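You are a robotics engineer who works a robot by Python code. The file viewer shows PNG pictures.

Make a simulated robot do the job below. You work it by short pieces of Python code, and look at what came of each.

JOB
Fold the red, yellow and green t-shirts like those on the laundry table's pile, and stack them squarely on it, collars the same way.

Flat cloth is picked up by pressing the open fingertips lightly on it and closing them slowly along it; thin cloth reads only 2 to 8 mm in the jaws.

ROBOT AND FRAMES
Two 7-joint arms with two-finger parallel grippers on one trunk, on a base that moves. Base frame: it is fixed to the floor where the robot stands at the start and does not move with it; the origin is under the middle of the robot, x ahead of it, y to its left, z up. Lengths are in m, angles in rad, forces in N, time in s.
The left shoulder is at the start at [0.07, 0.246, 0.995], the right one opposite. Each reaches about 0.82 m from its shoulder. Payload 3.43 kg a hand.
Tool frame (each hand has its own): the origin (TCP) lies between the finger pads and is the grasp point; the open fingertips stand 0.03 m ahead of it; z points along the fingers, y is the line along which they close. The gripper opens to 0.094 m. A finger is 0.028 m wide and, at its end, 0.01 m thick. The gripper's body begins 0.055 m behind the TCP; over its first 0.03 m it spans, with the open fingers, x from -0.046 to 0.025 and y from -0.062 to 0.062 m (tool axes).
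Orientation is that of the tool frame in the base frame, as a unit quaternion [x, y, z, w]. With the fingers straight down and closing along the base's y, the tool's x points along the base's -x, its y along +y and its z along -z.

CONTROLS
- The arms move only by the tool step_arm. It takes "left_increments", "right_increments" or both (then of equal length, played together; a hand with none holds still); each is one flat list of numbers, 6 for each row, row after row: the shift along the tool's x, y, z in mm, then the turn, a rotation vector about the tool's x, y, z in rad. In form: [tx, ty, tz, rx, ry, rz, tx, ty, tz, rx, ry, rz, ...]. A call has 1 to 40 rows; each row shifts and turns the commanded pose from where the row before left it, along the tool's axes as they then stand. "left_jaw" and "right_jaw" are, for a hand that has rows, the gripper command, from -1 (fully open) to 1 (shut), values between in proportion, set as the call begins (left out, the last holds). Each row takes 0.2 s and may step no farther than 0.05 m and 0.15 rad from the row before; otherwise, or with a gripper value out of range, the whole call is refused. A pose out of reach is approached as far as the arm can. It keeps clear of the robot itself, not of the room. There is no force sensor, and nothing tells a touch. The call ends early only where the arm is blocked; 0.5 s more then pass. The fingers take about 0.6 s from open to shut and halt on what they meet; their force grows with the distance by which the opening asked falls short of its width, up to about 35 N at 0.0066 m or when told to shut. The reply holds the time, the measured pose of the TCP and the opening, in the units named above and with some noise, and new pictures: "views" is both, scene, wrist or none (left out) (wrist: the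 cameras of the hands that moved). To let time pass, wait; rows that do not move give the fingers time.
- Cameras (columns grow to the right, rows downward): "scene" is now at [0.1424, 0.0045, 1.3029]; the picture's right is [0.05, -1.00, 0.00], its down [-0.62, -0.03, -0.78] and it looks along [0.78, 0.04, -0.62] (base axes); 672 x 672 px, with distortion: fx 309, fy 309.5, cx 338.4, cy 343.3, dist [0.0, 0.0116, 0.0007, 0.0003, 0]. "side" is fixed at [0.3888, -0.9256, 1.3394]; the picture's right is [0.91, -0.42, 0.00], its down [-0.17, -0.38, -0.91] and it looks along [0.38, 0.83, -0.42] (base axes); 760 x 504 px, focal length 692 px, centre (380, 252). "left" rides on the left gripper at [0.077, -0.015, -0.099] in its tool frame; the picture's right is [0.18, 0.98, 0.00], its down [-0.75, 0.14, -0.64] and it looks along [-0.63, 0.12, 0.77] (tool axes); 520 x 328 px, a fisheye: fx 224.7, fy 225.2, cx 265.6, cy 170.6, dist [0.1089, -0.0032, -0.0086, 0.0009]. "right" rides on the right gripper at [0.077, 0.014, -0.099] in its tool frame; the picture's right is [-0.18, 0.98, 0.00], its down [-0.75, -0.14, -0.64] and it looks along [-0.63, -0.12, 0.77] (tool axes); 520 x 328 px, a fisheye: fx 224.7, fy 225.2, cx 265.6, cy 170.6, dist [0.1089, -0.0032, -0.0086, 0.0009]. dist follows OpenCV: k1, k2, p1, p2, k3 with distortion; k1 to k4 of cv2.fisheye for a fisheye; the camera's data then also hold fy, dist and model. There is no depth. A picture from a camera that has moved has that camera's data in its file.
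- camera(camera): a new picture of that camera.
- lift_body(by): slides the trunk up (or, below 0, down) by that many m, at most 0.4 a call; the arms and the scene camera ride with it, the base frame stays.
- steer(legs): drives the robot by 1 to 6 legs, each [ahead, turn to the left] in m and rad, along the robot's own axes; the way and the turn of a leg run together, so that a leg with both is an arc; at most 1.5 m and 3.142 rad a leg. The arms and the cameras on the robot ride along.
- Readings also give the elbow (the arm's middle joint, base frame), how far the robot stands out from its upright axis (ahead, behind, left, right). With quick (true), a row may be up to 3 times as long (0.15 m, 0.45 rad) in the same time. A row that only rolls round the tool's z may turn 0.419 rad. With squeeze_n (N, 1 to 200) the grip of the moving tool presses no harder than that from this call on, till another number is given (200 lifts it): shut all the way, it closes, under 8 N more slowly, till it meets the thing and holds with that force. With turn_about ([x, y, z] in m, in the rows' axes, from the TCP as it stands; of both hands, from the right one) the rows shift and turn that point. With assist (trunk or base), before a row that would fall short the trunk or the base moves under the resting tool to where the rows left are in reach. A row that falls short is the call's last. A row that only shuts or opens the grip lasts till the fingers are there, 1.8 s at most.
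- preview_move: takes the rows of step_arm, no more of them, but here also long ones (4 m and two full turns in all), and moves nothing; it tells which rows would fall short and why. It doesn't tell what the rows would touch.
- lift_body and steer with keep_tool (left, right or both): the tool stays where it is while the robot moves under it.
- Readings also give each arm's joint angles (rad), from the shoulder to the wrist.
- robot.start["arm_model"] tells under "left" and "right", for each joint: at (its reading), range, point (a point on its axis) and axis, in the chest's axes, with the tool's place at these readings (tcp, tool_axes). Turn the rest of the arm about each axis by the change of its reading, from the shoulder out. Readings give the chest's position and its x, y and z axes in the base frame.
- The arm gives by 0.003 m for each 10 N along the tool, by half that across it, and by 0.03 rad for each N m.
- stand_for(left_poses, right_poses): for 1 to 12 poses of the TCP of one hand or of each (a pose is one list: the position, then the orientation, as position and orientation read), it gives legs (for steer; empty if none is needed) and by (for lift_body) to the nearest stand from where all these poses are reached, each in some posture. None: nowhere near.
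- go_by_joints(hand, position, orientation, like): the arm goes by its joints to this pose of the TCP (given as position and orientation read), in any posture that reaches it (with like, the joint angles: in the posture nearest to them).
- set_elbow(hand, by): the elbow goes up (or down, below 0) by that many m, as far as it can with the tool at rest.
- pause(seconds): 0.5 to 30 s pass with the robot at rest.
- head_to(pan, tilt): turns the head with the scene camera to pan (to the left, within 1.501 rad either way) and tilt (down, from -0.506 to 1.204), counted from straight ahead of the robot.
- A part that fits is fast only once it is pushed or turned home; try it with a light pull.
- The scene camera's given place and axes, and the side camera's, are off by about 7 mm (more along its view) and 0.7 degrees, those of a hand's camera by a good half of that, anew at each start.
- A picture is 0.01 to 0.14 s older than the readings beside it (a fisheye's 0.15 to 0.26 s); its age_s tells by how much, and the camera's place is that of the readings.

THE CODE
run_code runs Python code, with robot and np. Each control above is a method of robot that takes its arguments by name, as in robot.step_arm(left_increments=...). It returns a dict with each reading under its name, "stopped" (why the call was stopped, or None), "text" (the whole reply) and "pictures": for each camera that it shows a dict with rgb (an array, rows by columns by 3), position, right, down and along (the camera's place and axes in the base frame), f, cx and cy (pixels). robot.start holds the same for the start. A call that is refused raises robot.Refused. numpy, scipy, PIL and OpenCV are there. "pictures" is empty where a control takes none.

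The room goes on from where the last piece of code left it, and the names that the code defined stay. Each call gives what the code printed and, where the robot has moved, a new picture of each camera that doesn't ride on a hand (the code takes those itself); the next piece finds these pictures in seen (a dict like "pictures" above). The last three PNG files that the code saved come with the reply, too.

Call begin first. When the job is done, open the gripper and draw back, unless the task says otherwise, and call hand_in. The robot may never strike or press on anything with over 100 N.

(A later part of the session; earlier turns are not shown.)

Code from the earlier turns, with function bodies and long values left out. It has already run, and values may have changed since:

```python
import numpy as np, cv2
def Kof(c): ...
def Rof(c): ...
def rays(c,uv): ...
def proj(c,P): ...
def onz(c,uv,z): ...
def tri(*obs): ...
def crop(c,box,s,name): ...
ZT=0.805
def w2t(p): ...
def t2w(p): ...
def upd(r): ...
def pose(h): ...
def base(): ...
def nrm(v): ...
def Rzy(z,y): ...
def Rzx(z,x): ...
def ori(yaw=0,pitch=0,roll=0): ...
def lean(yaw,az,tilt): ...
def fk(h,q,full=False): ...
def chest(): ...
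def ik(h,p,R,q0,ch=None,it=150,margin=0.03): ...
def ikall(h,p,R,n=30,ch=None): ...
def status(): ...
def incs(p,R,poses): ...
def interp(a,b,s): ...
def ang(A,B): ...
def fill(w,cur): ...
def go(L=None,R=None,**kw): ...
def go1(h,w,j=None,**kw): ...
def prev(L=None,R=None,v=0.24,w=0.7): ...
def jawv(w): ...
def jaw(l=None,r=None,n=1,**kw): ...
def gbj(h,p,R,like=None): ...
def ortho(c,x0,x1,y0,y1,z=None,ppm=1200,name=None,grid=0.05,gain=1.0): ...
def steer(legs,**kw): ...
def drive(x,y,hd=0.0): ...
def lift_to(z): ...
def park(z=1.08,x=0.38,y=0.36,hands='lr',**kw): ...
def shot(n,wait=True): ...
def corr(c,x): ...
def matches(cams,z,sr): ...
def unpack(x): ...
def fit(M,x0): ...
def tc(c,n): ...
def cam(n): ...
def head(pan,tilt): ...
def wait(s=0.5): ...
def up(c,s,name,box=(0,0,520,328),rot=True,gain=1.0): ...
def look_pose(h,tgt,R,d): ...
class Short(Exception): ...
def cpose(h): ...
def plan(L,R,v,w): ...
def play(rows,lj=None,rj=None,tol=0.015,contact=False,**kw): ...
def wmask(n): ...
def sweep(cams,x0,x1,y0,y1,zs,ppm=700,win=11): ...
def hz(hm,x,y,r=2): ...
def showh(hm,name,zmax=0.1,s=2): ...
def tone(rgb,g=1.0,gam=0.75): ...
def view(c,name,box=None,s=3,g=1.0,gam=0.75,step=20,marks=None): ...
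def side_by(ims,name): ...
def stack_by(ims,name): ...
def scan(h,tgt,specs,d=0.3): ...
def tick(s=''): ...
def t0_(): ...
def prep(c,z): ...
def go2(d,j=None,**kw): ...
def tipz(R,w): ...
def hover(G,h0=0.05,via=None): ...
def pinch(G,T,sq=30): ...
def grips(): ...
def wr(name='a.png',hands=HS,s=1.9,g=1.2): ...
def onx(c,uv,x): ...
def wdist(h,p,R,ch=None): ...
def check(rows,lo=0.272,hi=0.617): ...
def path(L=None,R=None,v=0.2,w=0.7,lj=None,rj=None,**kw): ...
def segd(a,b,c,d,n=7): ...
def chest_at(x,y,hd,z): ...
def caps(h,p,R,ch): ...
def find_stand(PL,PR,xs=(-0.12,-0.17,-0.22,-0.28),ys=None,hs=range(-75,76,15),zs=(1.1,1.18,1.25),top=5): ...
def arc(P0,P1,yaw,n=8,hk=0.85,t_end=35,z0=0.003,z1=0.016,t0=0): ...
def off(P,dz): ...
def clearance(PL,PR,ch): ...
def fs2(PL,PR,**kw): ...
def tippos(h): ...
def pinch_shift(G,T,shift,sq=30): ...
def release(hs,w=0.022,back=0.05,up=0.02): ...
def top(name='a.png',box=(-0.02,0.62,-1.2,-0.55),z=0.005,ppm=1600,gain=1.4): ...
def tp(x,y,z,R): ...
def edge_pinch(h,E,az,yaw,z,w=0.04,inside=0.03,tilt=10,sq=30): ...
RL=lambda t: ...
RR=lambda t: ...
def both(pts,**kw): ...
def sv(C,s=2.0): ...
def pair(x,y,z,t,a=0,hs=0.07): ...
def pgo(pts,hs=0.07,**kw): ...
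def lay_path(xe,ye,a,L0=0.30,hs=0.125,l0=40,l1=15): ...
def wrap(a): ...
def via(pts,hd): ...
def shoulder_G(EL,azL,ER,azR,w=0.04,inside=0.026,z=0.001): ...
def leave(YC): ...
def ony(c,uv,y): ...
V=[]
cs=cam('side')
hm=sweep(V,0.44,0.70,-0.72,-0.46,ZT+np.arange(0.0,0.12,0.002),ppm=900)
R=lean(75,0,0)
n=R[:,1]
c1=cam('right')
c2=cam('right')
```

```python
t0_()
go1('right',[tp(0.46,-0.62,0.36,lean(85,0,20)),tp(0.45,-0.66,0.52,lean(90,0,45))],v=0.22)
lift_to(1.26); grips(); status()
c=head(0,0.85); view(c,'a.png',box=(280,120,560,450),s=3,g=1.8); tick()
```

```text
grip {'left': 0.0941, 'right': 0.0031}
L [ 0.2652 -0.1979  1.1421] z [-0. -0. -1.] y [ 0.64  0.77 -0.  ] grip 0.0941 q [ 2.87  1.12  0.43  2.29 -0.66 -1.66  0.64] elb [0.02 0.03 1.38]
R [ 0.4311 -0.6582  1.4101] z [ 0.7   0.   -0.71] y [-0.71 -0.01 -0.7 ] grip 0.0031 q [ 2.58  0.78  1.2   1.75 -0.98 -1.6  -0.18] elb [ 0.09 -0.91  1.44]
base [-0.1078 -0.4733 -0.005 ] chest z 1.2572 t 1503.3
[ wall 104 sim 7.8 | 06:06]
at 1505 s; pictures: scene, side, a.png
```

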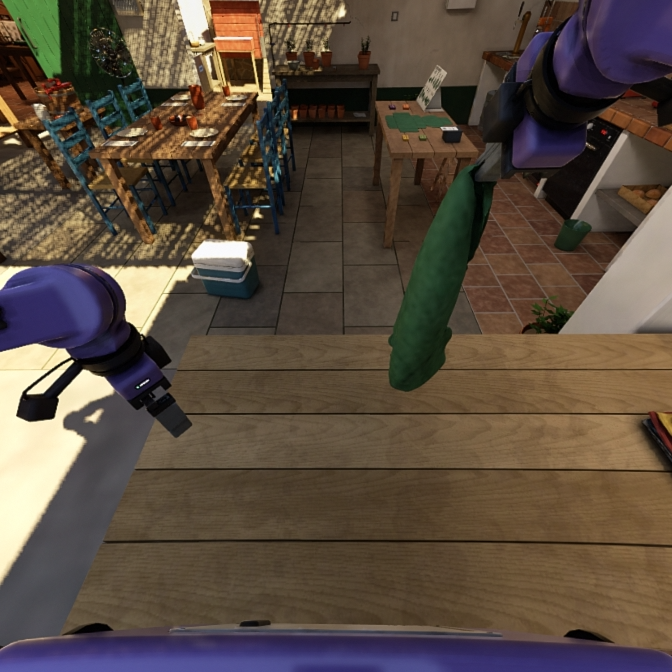

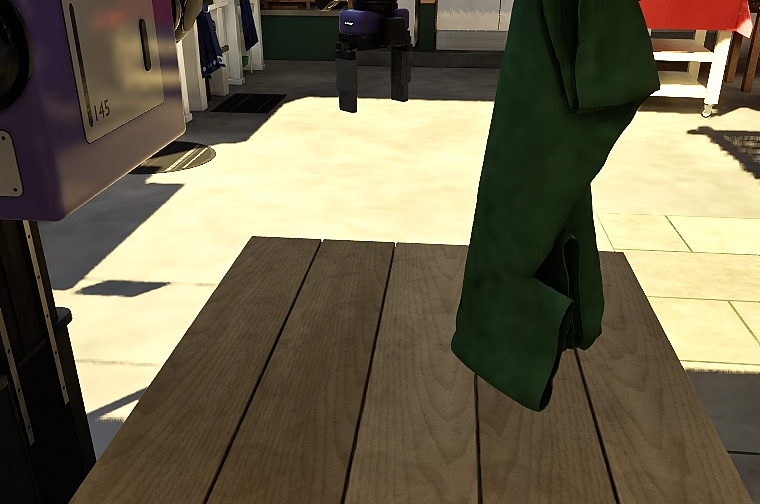

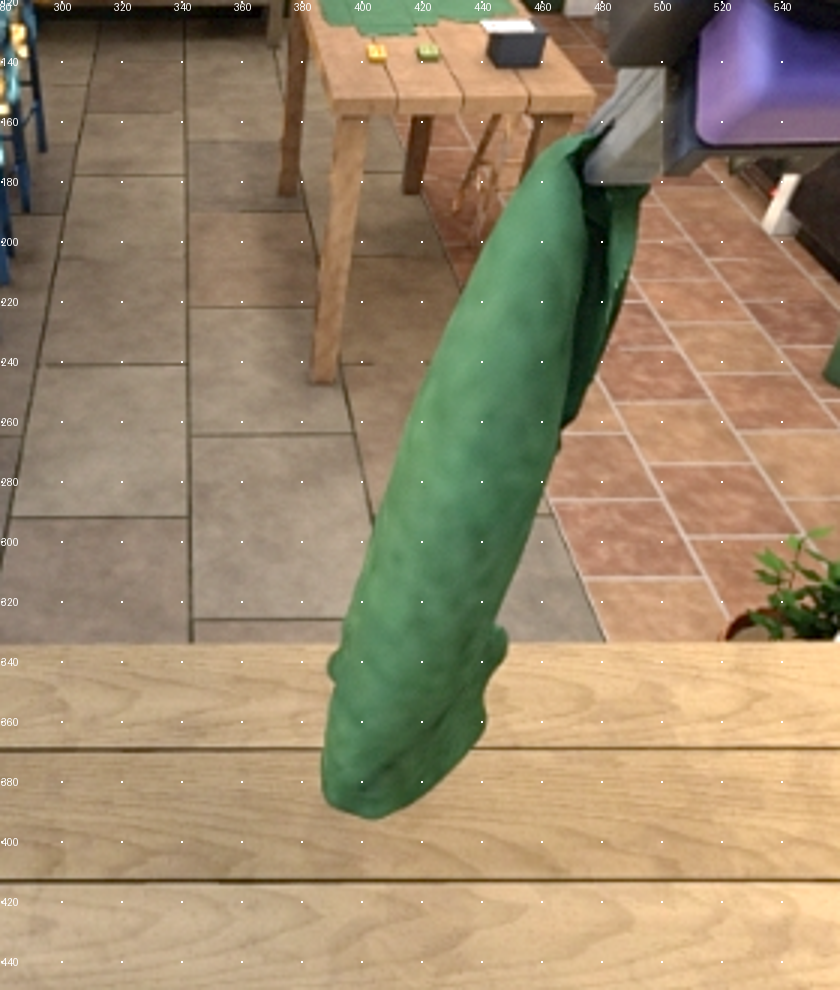

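```python
t0_()
R=lean(-90,-90,35)
go1('left',([0.43,-0.42,1.05],R),v=0.24); wait()
c1=cam('left'); view(c1,'a.png',s=2.3,g=1.8); cs=cam('side'); view(cs,'b.png',box=(420,0,700,430),s=2.3,g=2.2); tick()
```

```text
[ wall 63 sim 6.0 | 06:07]
at 1511 s; pictures: scene, side, a.png, b.png
```

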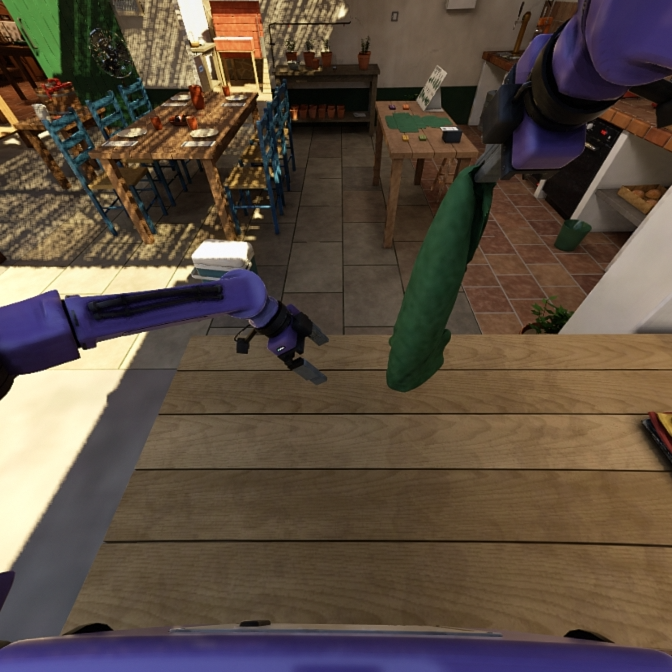

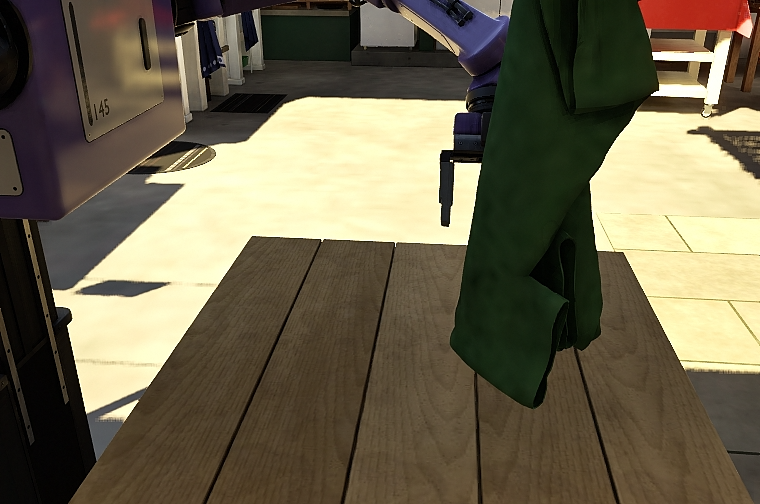

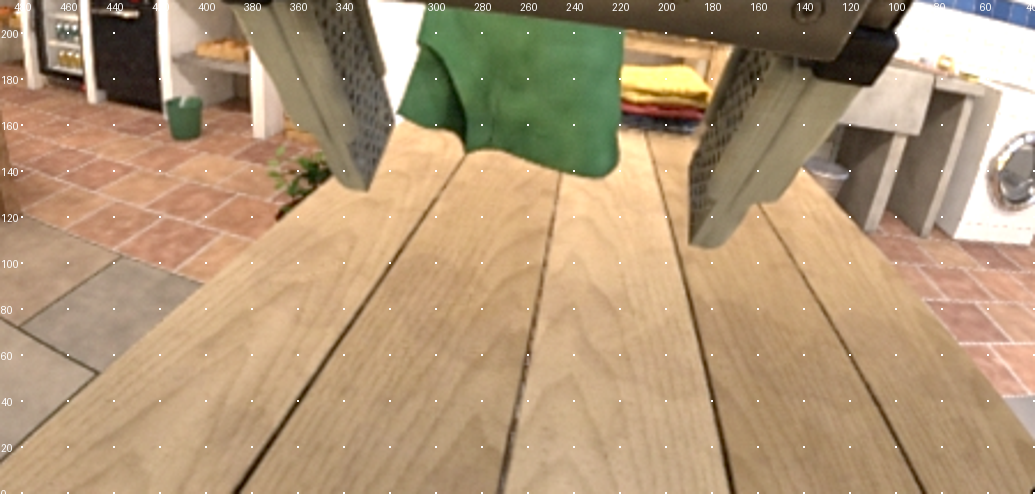

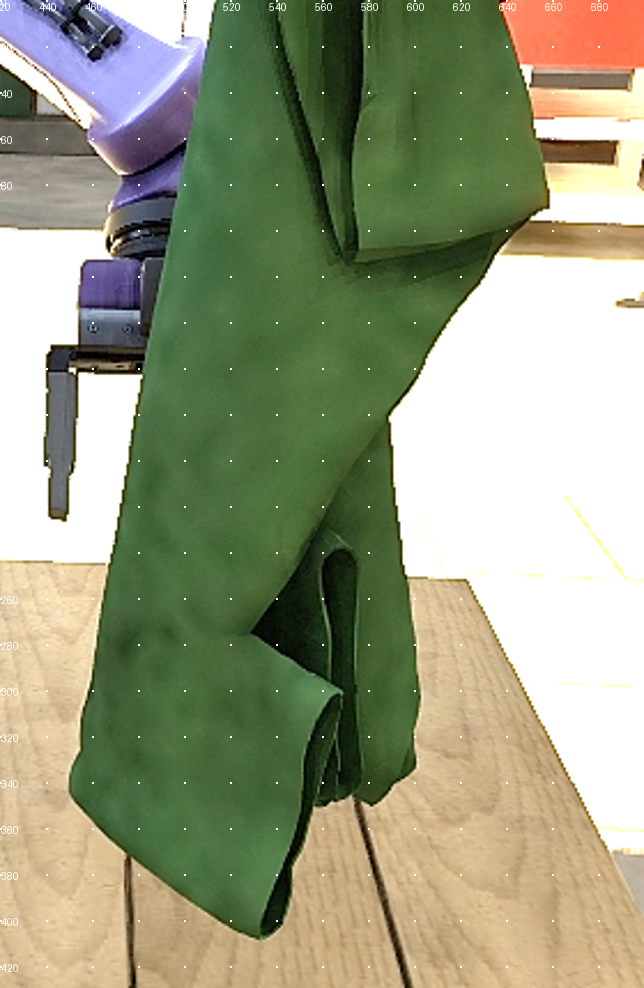

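```python
import inspect
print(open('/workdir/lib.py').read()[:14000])
status()
```

```text
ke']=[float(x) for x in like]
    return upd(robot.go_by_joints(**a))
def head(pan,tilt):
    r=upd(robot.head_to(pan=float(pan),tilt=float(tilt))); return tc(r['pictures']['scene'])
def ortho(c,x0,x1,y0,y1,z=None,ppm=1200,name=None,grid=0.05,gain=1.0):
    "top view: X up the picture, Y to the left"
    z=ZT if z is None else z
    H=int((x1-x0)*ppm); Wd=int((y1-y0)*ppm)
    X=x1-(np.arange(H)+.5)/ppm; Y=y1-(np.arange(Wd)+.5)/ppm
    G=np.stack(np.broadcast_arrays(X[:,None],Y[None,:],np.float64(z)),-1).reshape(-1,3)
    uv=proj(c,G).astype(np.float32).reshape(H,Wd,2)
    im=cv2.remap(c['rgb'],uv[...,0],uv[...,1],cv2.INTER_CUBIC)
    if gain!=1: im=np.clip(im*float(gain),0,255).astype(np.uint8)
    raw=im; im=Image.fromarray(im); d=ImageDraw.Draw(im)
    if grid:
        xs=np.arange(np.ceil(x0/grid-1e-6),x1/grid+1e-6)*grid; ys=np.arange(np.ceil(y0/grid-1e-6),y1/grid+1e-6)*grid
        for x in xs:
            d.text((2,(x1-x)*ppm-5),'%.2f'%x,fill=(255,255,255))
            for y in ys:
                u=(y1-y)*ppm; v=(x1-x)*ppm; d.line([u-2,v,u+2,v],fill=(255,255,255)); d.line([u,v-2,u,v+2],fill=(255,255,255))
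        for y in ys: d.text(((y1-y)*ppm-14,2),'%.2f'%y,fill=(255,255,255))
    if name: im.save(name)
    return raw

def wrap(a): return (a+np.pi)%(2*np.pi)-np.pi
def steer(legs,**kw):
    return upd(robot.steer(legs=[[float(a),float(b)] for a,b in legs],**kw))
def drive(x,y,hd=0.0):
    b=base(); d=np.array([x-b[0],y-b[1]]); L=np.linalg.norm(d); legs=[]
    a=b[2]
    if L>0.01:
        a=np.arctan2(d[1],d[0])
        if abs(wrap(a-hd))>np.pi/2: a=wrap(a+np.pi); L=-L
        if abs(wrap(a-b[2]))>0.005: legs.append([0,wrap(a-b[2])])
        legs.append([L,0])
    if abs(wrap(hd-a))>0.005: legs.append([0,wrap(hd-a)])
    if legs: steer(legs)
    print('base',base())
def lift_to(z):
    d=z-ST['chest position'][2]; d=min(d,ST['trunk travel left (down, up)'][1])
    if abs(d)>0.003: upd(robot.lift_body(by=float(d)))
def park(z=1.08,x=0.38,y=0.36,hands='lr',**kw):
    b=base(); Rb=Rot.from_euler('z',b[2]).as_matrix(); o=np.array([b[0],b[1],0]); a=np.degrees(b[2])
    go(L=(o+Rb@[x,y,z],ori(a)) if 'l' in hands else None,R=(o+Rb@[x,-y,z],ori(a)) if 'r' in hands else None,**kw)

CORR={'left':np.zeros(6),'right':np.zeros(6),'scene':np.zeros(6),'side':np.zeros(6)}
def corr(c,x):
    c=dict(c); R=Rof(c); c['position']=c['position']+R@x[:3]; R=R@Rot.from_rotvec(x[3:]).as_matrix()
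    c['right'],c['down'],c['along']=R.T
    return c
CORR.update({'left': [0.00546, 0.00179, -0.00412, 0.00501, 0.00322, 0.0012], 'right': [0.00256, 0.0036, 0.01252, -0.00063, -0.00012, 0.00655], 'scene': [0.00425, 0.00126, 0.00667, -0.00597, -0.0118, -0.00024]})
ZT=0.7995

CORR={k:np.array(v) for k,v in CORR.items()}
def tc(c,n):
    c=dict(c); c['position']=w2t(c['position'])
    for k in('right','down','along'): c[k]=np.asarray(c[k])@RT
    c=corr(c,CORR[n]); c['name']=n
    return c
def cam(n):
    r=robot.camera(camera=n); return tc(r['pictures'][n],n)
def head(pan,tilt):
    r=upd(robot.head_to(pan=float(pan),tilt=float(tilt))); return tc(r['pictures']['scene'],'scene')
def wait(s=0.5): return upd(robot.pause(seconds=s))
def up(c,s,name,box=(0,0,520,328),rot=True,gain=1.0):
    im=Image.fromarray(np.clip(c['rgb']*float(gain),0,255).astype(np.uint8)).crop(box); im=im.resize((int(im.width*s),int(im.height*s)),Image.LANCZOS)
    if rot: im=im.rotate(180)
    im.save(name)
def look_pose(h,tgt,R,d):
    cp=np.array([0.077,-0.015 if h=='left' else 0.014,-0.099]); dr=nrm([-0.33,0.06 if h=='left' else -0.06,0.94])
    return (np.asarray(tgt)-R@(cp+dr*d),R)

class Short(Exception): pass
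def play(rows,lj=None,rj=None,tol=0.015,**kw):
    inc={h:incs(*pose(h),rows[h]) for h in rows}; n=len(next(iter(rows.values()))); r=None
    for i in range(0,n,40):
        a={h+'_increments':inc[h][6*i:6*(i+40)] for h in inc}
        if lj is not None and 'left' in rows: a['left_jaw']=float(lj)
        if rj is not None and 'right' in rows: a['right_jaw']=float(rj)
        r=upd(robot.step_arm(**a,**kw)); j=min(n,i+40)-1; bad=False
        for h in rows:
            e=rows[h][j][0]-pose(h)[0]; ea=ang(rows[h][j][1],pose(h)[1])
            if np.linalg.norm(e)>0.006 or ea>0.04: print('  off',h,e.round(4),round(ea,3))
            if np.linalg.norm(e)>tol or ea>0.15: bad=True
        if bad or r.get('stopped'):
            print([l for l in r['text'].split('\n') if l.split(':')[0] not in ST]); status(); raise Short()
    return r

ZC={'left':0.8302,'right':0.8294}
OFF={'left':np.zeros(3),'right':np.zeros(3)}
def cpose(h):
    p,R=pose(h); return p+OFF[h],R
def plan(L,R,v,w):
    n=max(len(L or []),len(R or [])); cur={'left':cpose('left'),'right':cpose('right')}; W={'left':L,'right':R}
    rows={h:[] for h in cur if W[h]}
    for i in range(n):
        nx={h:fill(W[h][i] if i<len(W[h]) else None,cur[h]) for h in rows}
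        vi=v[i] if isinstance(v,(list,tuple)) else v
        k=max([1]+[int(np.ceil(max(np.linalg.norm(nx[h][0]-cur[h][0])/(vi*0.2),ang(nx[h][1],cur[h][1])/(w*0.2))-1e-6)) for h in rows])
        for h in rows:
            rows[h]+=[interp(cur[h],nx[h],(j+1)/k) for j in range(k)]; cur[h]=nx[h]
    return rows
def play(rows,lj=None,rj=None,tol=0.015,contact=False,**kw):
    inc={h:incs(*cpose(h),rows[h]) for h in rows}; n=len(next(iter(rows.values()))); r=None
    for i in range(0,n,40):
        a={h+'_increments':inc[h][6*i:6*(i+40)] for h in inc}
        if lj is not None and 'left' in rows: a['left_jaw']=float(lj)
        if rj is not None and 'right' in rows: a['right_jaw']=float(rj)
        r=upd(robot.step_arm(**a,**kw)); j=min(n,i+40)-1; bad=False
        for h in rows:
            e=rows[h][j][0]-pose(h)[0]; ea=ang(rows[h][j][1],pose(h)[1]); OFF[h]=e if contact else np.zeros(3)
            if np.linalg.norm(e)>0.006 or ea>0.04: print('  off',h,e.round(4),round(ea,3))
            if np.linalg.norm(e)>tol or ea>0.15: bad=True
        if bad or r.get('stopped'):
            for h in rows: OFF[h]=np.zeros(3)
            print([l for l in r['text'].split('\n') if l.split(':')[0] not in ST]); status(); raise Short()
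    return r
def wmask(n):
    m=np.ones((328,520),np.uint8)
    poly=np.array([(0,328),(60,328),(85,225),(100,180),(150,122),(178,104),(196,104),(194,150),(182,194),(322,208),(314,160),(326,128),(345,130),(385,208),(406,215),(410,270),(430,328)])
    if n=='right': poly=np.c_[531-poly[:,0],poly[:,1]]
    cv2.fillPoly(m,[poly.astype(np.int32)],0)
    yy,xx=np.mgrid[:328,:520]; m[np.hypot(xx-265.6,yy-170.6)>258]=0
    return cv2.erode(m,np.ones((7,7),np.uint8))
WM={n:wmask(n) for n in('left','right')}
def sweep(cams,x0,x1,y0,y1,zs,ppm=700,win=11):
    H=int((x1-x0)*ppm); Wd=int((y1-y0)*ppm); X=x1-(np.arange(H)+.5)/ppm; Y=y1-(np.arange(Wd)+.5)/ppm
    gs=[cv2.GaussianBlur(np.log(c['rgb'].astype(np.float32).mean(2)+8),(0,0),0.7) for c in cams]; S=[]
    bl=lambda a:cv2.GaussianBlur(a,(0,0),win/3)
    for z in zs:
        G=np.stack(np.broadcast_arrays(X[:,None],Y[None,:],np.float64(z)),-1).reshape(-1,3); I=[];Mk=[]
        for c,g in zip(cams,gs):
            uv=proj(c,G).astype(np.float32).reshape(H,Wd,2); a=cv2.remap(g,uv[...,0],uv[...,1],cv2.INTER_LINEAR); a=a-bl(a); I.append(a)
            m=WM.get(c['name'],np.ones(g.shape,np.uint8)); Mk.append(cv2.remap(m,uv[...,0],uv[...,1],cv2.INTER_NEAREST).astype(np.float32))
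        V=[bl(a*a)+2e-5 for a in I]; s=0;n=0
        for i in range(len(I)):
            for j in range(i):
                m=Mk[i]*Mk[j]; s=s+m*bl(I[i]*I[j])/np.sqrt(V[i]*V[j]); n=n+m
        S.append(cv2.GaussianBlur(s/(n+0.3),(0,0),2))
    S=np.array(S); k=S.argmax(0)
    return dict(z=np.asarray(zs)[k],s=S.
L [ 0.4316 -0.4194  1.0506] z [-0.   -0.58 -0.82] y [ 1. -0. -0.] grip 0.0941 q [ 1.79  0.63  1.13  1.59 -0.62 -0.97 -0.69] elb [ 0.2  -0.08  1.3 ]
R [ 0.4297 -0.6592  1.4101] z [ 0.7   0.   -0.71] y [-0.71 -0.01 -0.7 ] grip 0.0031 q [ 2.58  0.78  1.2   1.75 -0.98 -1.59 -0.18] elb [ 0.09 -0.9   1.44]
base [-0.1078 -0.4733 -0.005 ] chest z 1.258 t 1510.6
at 1511 s; pictures: none, as the robot has not moved
```

```python
s=open('/workdir/lib.py').read()
print(s[13000:14000])
c1=cam('side'); c2=cam('scene')
side_by([view(c1,None,s=1.6,g=1.5),view(c2,None,s=1.2,g=1.7)],'a.png')
import dis
print(lean(90,0,45).round(2)); print(lean(90,90,45).round(2)); print(lean(0,0,0).round(2))
```

```text
11):
    H=int((x1-x0)*ppm); Wd=int((y1-y0)*ppm); X=x1-(np.arange(H)+.5)/ppm; Y=y1-(np.arange(Wd)+.5)/ppm
    gs=[cv2.GaussianBlur(np.log(c['rgb'].astype(np.float32).mean(2)+8),(0,0),0.7) for c in cams]; S=[]
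    bl=lambda a:cv2.GaussianBlur(a,(0,0),win/3)
    for z in zs:
        G=np.stack(np.broadcast_arrays(X[:,None],Y[None,:],np.float64(z)),-1).reshape(-1,3); I=[];Mk=[]
        for c,g in zip(cams,gs):
            uv=proj(c,G).astype(np.float32).reshape(H,Wd,2); a=cv2.remap(g,uv[...,0],uv[...,1],cv2.INTER_LINEAR); a=a-bl(a); I.append(a)
            m=WM.get(c['name'],np.ones(g.shape,np.uint8)); Mk.append(cv2.remap(m,uv[...,0],uv[...,1],cv2.INTER_NEAREST).astype(np.float32))
        V=[bl(a*a)+2e-5 for a in I]; s=0;n=0
        for i in range(len(I)):
            for j in range(i):
                m=Mk[i]*Mk[j]; s=s+m*bl(I[i]*I[j])/np.sqrt(V[i]*V[j]); n=n+m
        S.append(cv2.GaussianBlur(s/(n+0.3),(0,0),2))
    S=np.array(S); k=S.argmax(0)
    return dict(z=np.asarray(zs)[k],s=S.
[[-0.   -0.71  0.71]
 [-1.    0.    0.  ]
 [-0.   -0.71 -0.71]]
[[-0.   -1.    0.  ]
 [-0.71  0.    0.71]
 [-0.71  0.   -0.71]]
[[-1.  0.  0.]
 [ 0.  1.  0.]
 [ 0.  0. -1.]]
at 1511 s; pictures: none, as the robot has not moved
```

View /workdir/a.png

```text
The path /workdir/a.png does not exist. Please provide a valid path.
```

View /workdir/runs/start0/a.png

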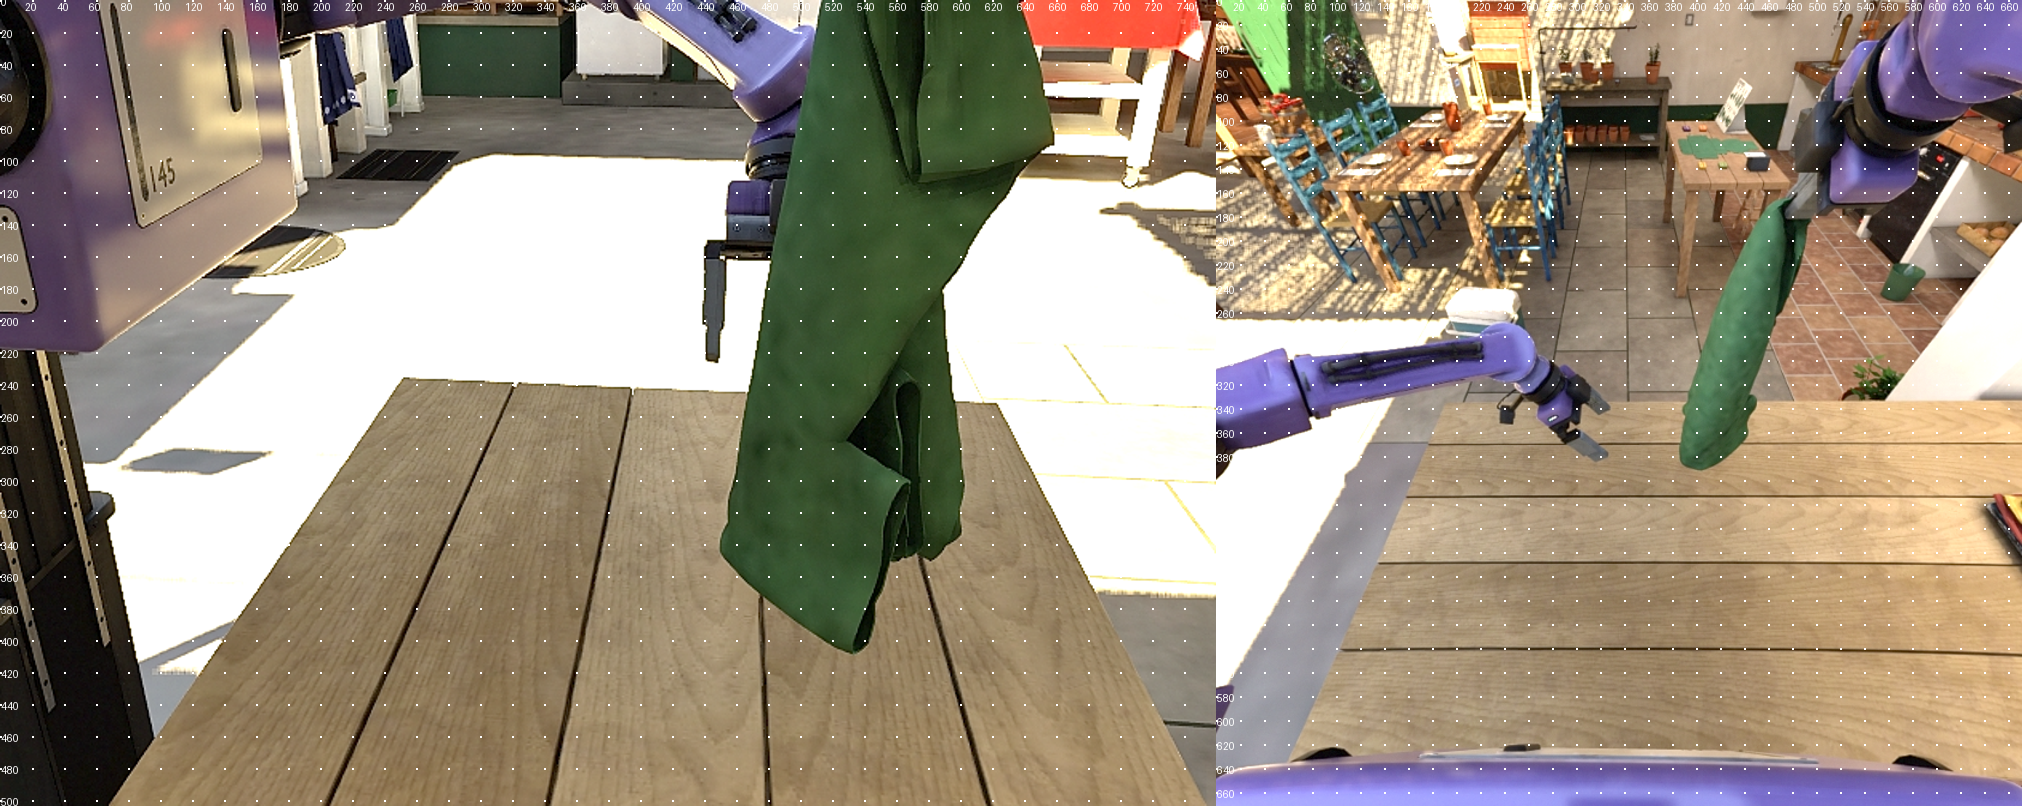

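```python
import os
go1('left',([0.30,-0.08,1.12],lean(-90,0,0)),v=0.24)
W=[tp(0.38,-0.86,0.58,lean(90,0,48)),tp(0.37,-0.86,0.49,lean(90,0,45))]
for w_ in W: print(wdist('right',*w_))
go1('right',W,v=0.18); wait(1.0)
c1=cam('side'); c2=head(0,1.1)
side_by([view(c1,None,s=1.3,g=1.5),view(c2,None,s=1.2,g=1.7)],'a.png')
```

```text
0.3993041071874064
0.34789907538290604
at 1518 s; pictures: scene, side, a.png
```

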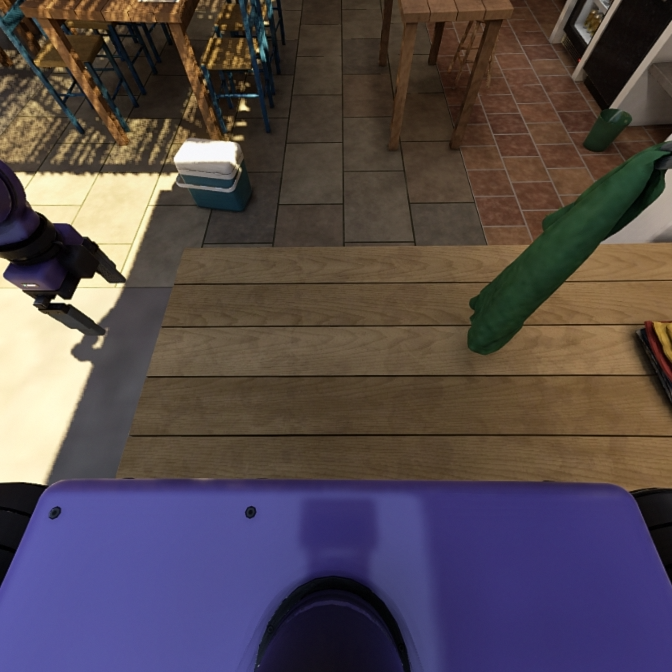

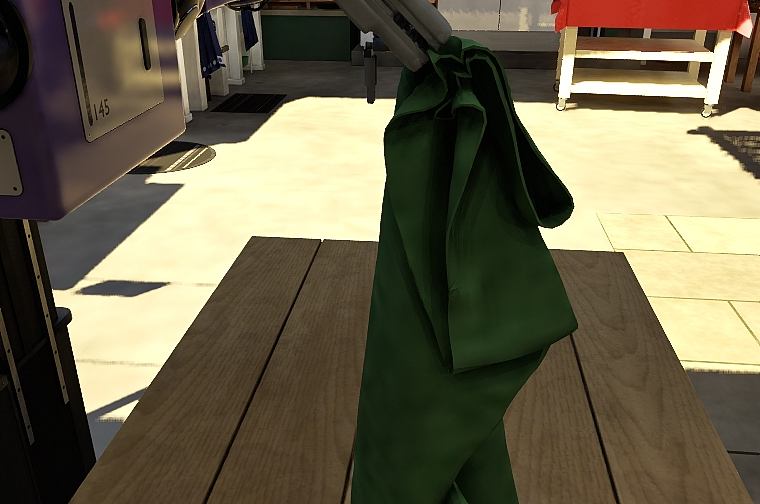

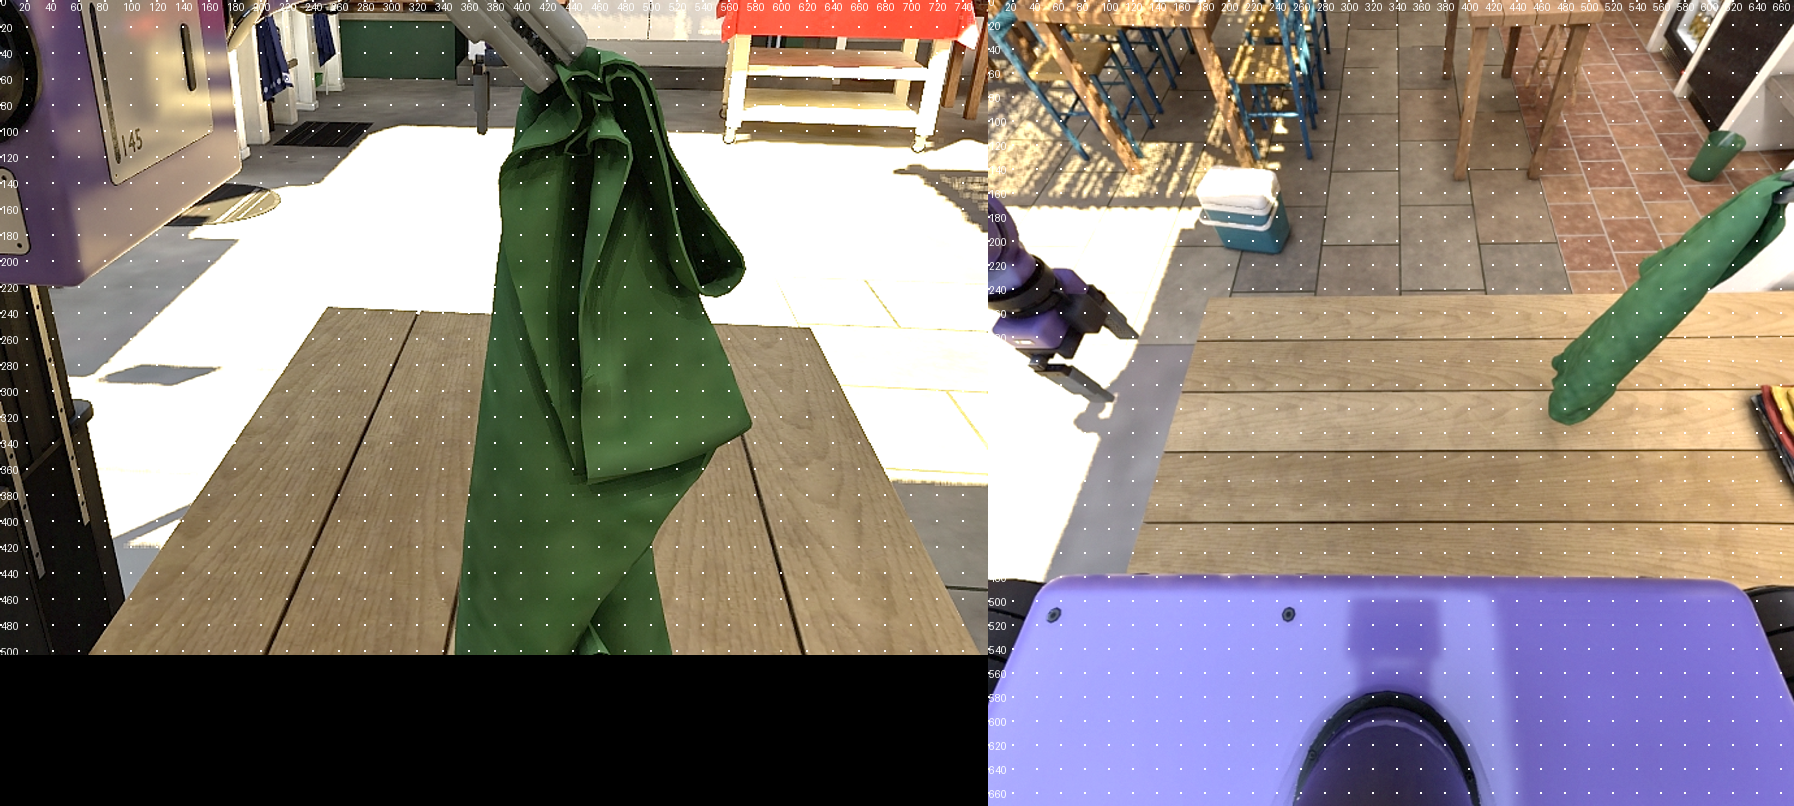

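```python
W=[tp(0.37,-0.78,0.43,lean(90,0,42)),tp(0.37,-0.66,0.33,lean(90,0,36)),tp(0.37,-0.54,0.21,lean(90,0,28)),tp(0.37,-0.44,0.11,lean(90,0,20)),tp(0.37,-0.385,0.05,lean(90,0,15))]
for w_ in W: print(wdist('right',*w_))
go1('right',W,v=0.16); wait(0.5)
c2=top('a.png',box=(0.0,0.72,-1.1,-0.2),ppm=1300,gain=1.7)
```

```text
0.30125696488484477
0.2902320697322012
0.3583018615904144
0.4573339622070894
0.5231589544567258
at 1526 s; pictures: scene, side, a.png
```

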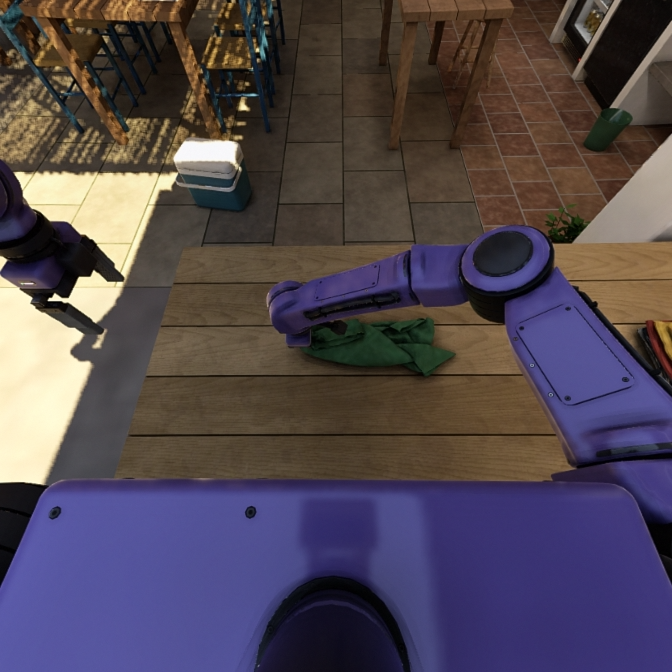

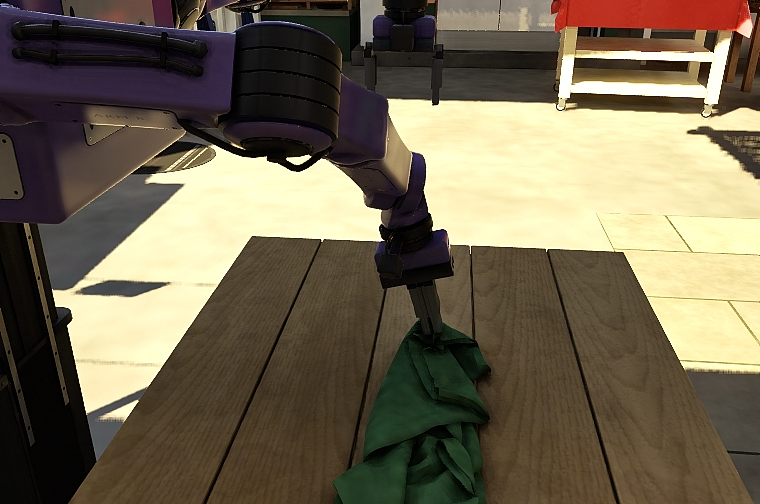

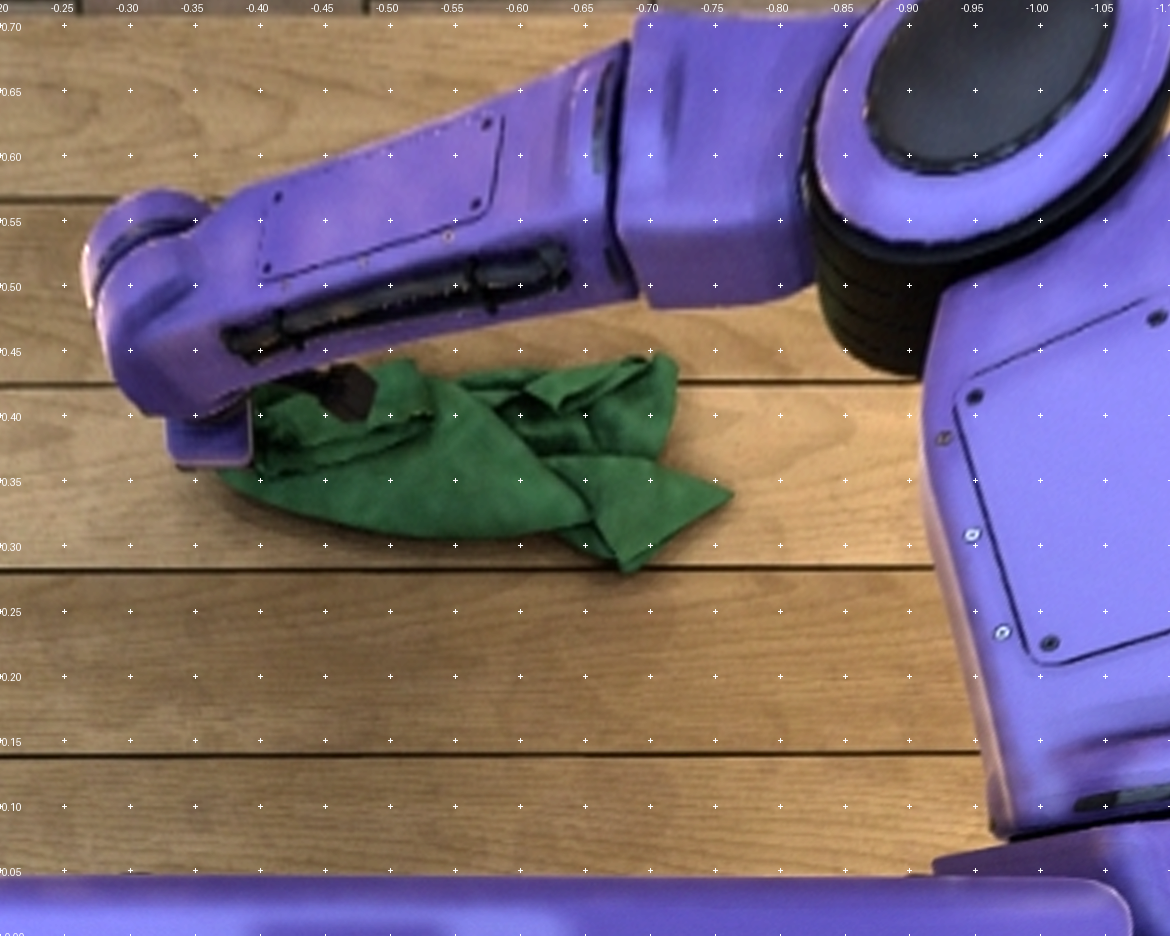

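```python
go1('right',tp(0.37,-0.365,0.035,lean(90,0,15)),v=0.12)
jaw(r=jawv(0.05),n=3)
go1('right',tp(0.35,-0.39,0.17,lean(90,0,10)),v=0.18)
go1('right',([0.33,-0.85,1.05],lean(90,0,0)),v=0.24,j=-1)
R_=lean(90,0,0); go1('right',look_pose('right',[0.37,-0.68,ZT],R_,0.26),v=0.2); wait(0.5)
c=cam('right'); view(c,'b.png',s=3.2,g=1.7)
ortho(c,0.2,0.55,-0.85,-0.45,z=ZT+0.02,ppm=2600,name='a.png',gain=1.8); status()
```

```text
L [ 0.2991 -0.0791  1.121 ] z [-0.    0.01 -1.  ] y [ 1.  0. -0.] grip 0.0941 q [ 2.51  1.52  0.79  2.06 -0.75 -2.09 -0.32] elb [-0.    0.06  1.27]
R [ 0.3689 -0.689   0.9482] z [-0. -0. -1.] y [-1.  0.  0.] grip 0.094 q [ 1.76  0.85  1.02  1.84 -1.18 -1.36 -0.23] elb [ 0.17 -0.92  1.27]
base [-0.1078 -0.4733 -0.005 ] chest z 1.2507 t 1534.9
at 1535 s; pictures: scene, side, b.png, a.png
```

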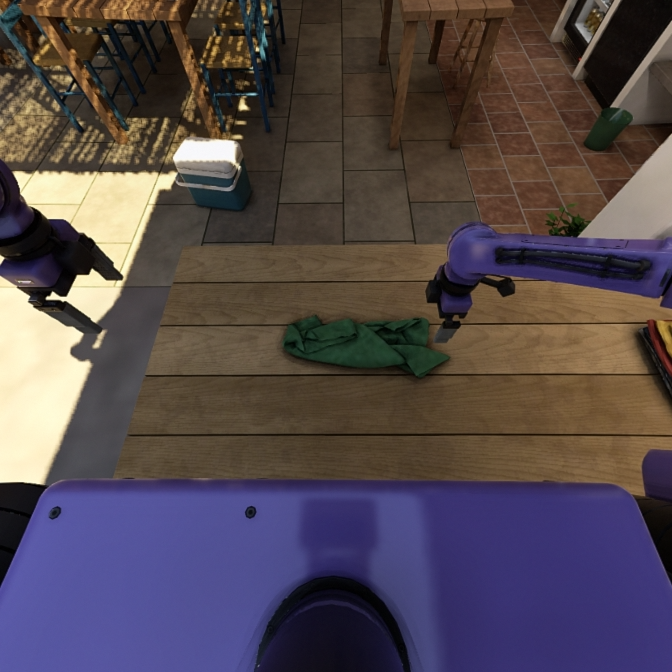

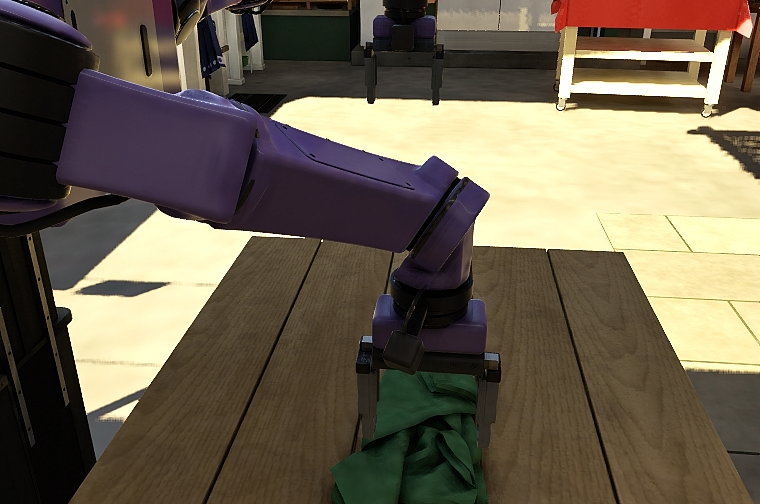

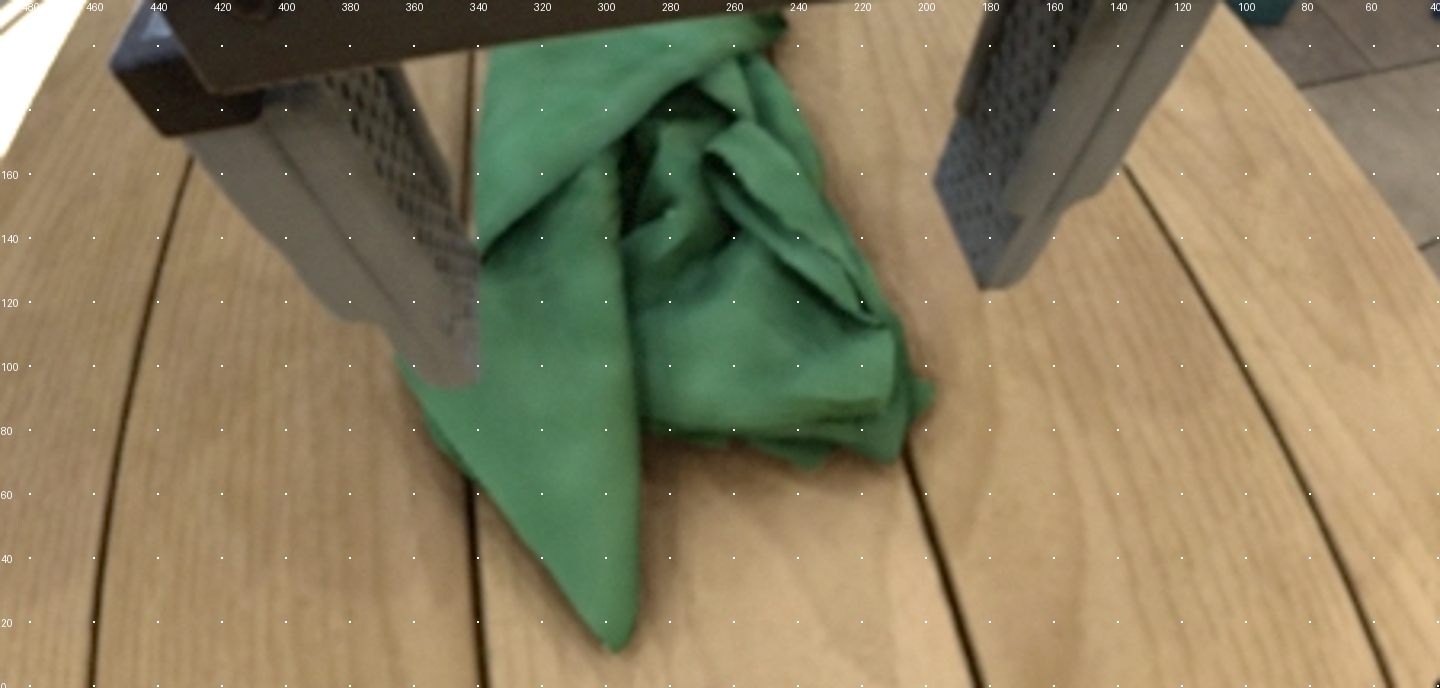

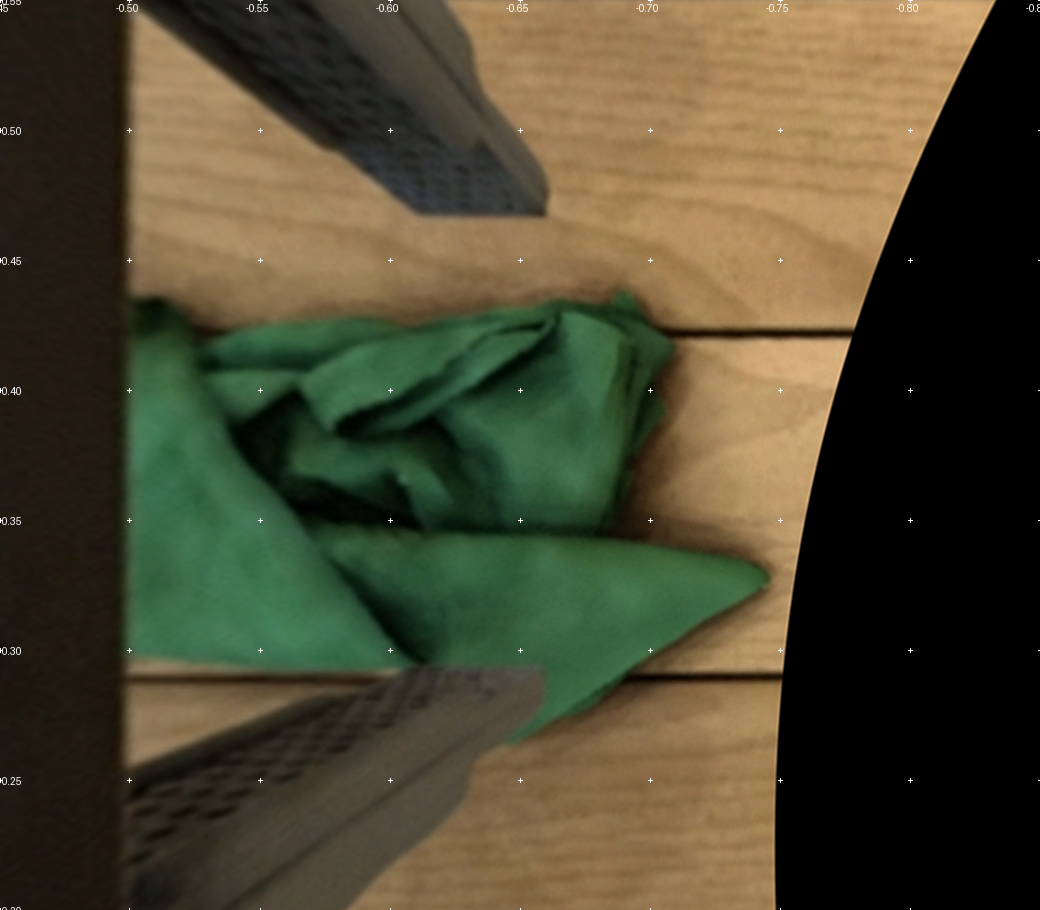

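```python
CS=[]
for R_,tg in [(lean(90,90,-15),[0.37,-0.64,ZT]),(lean(90,0,25),[0.37,-0.66,ZT]),(lean(90,0,-20),[0.37,-0.66,ZT]),(lean(90,90,20),[0.37,-0.66,ZT])]:
    go1('right',look_pose('right',tg,R_,0.27),v=0.2); wait(0.5); CS.append(cam('right'))
hm=sweep(CS,0.24,0.48,-0.80,-0.50,ZT+np.arange(-0.002,0.07,0.002),ppm=1200,win=15); showh(hm,'a.png',zmax=0.06,s=3)
stack_by([view(c,None,s=2.2,g=1.7) for c in CS[:2]],'b.png'); stack_by([view(c,None,s=2.2,g=1.7) for c in CS[2:]],'c.png')
```

```text
at 1543 s; pictures: scene, side, a.png, b.png, c.png
```

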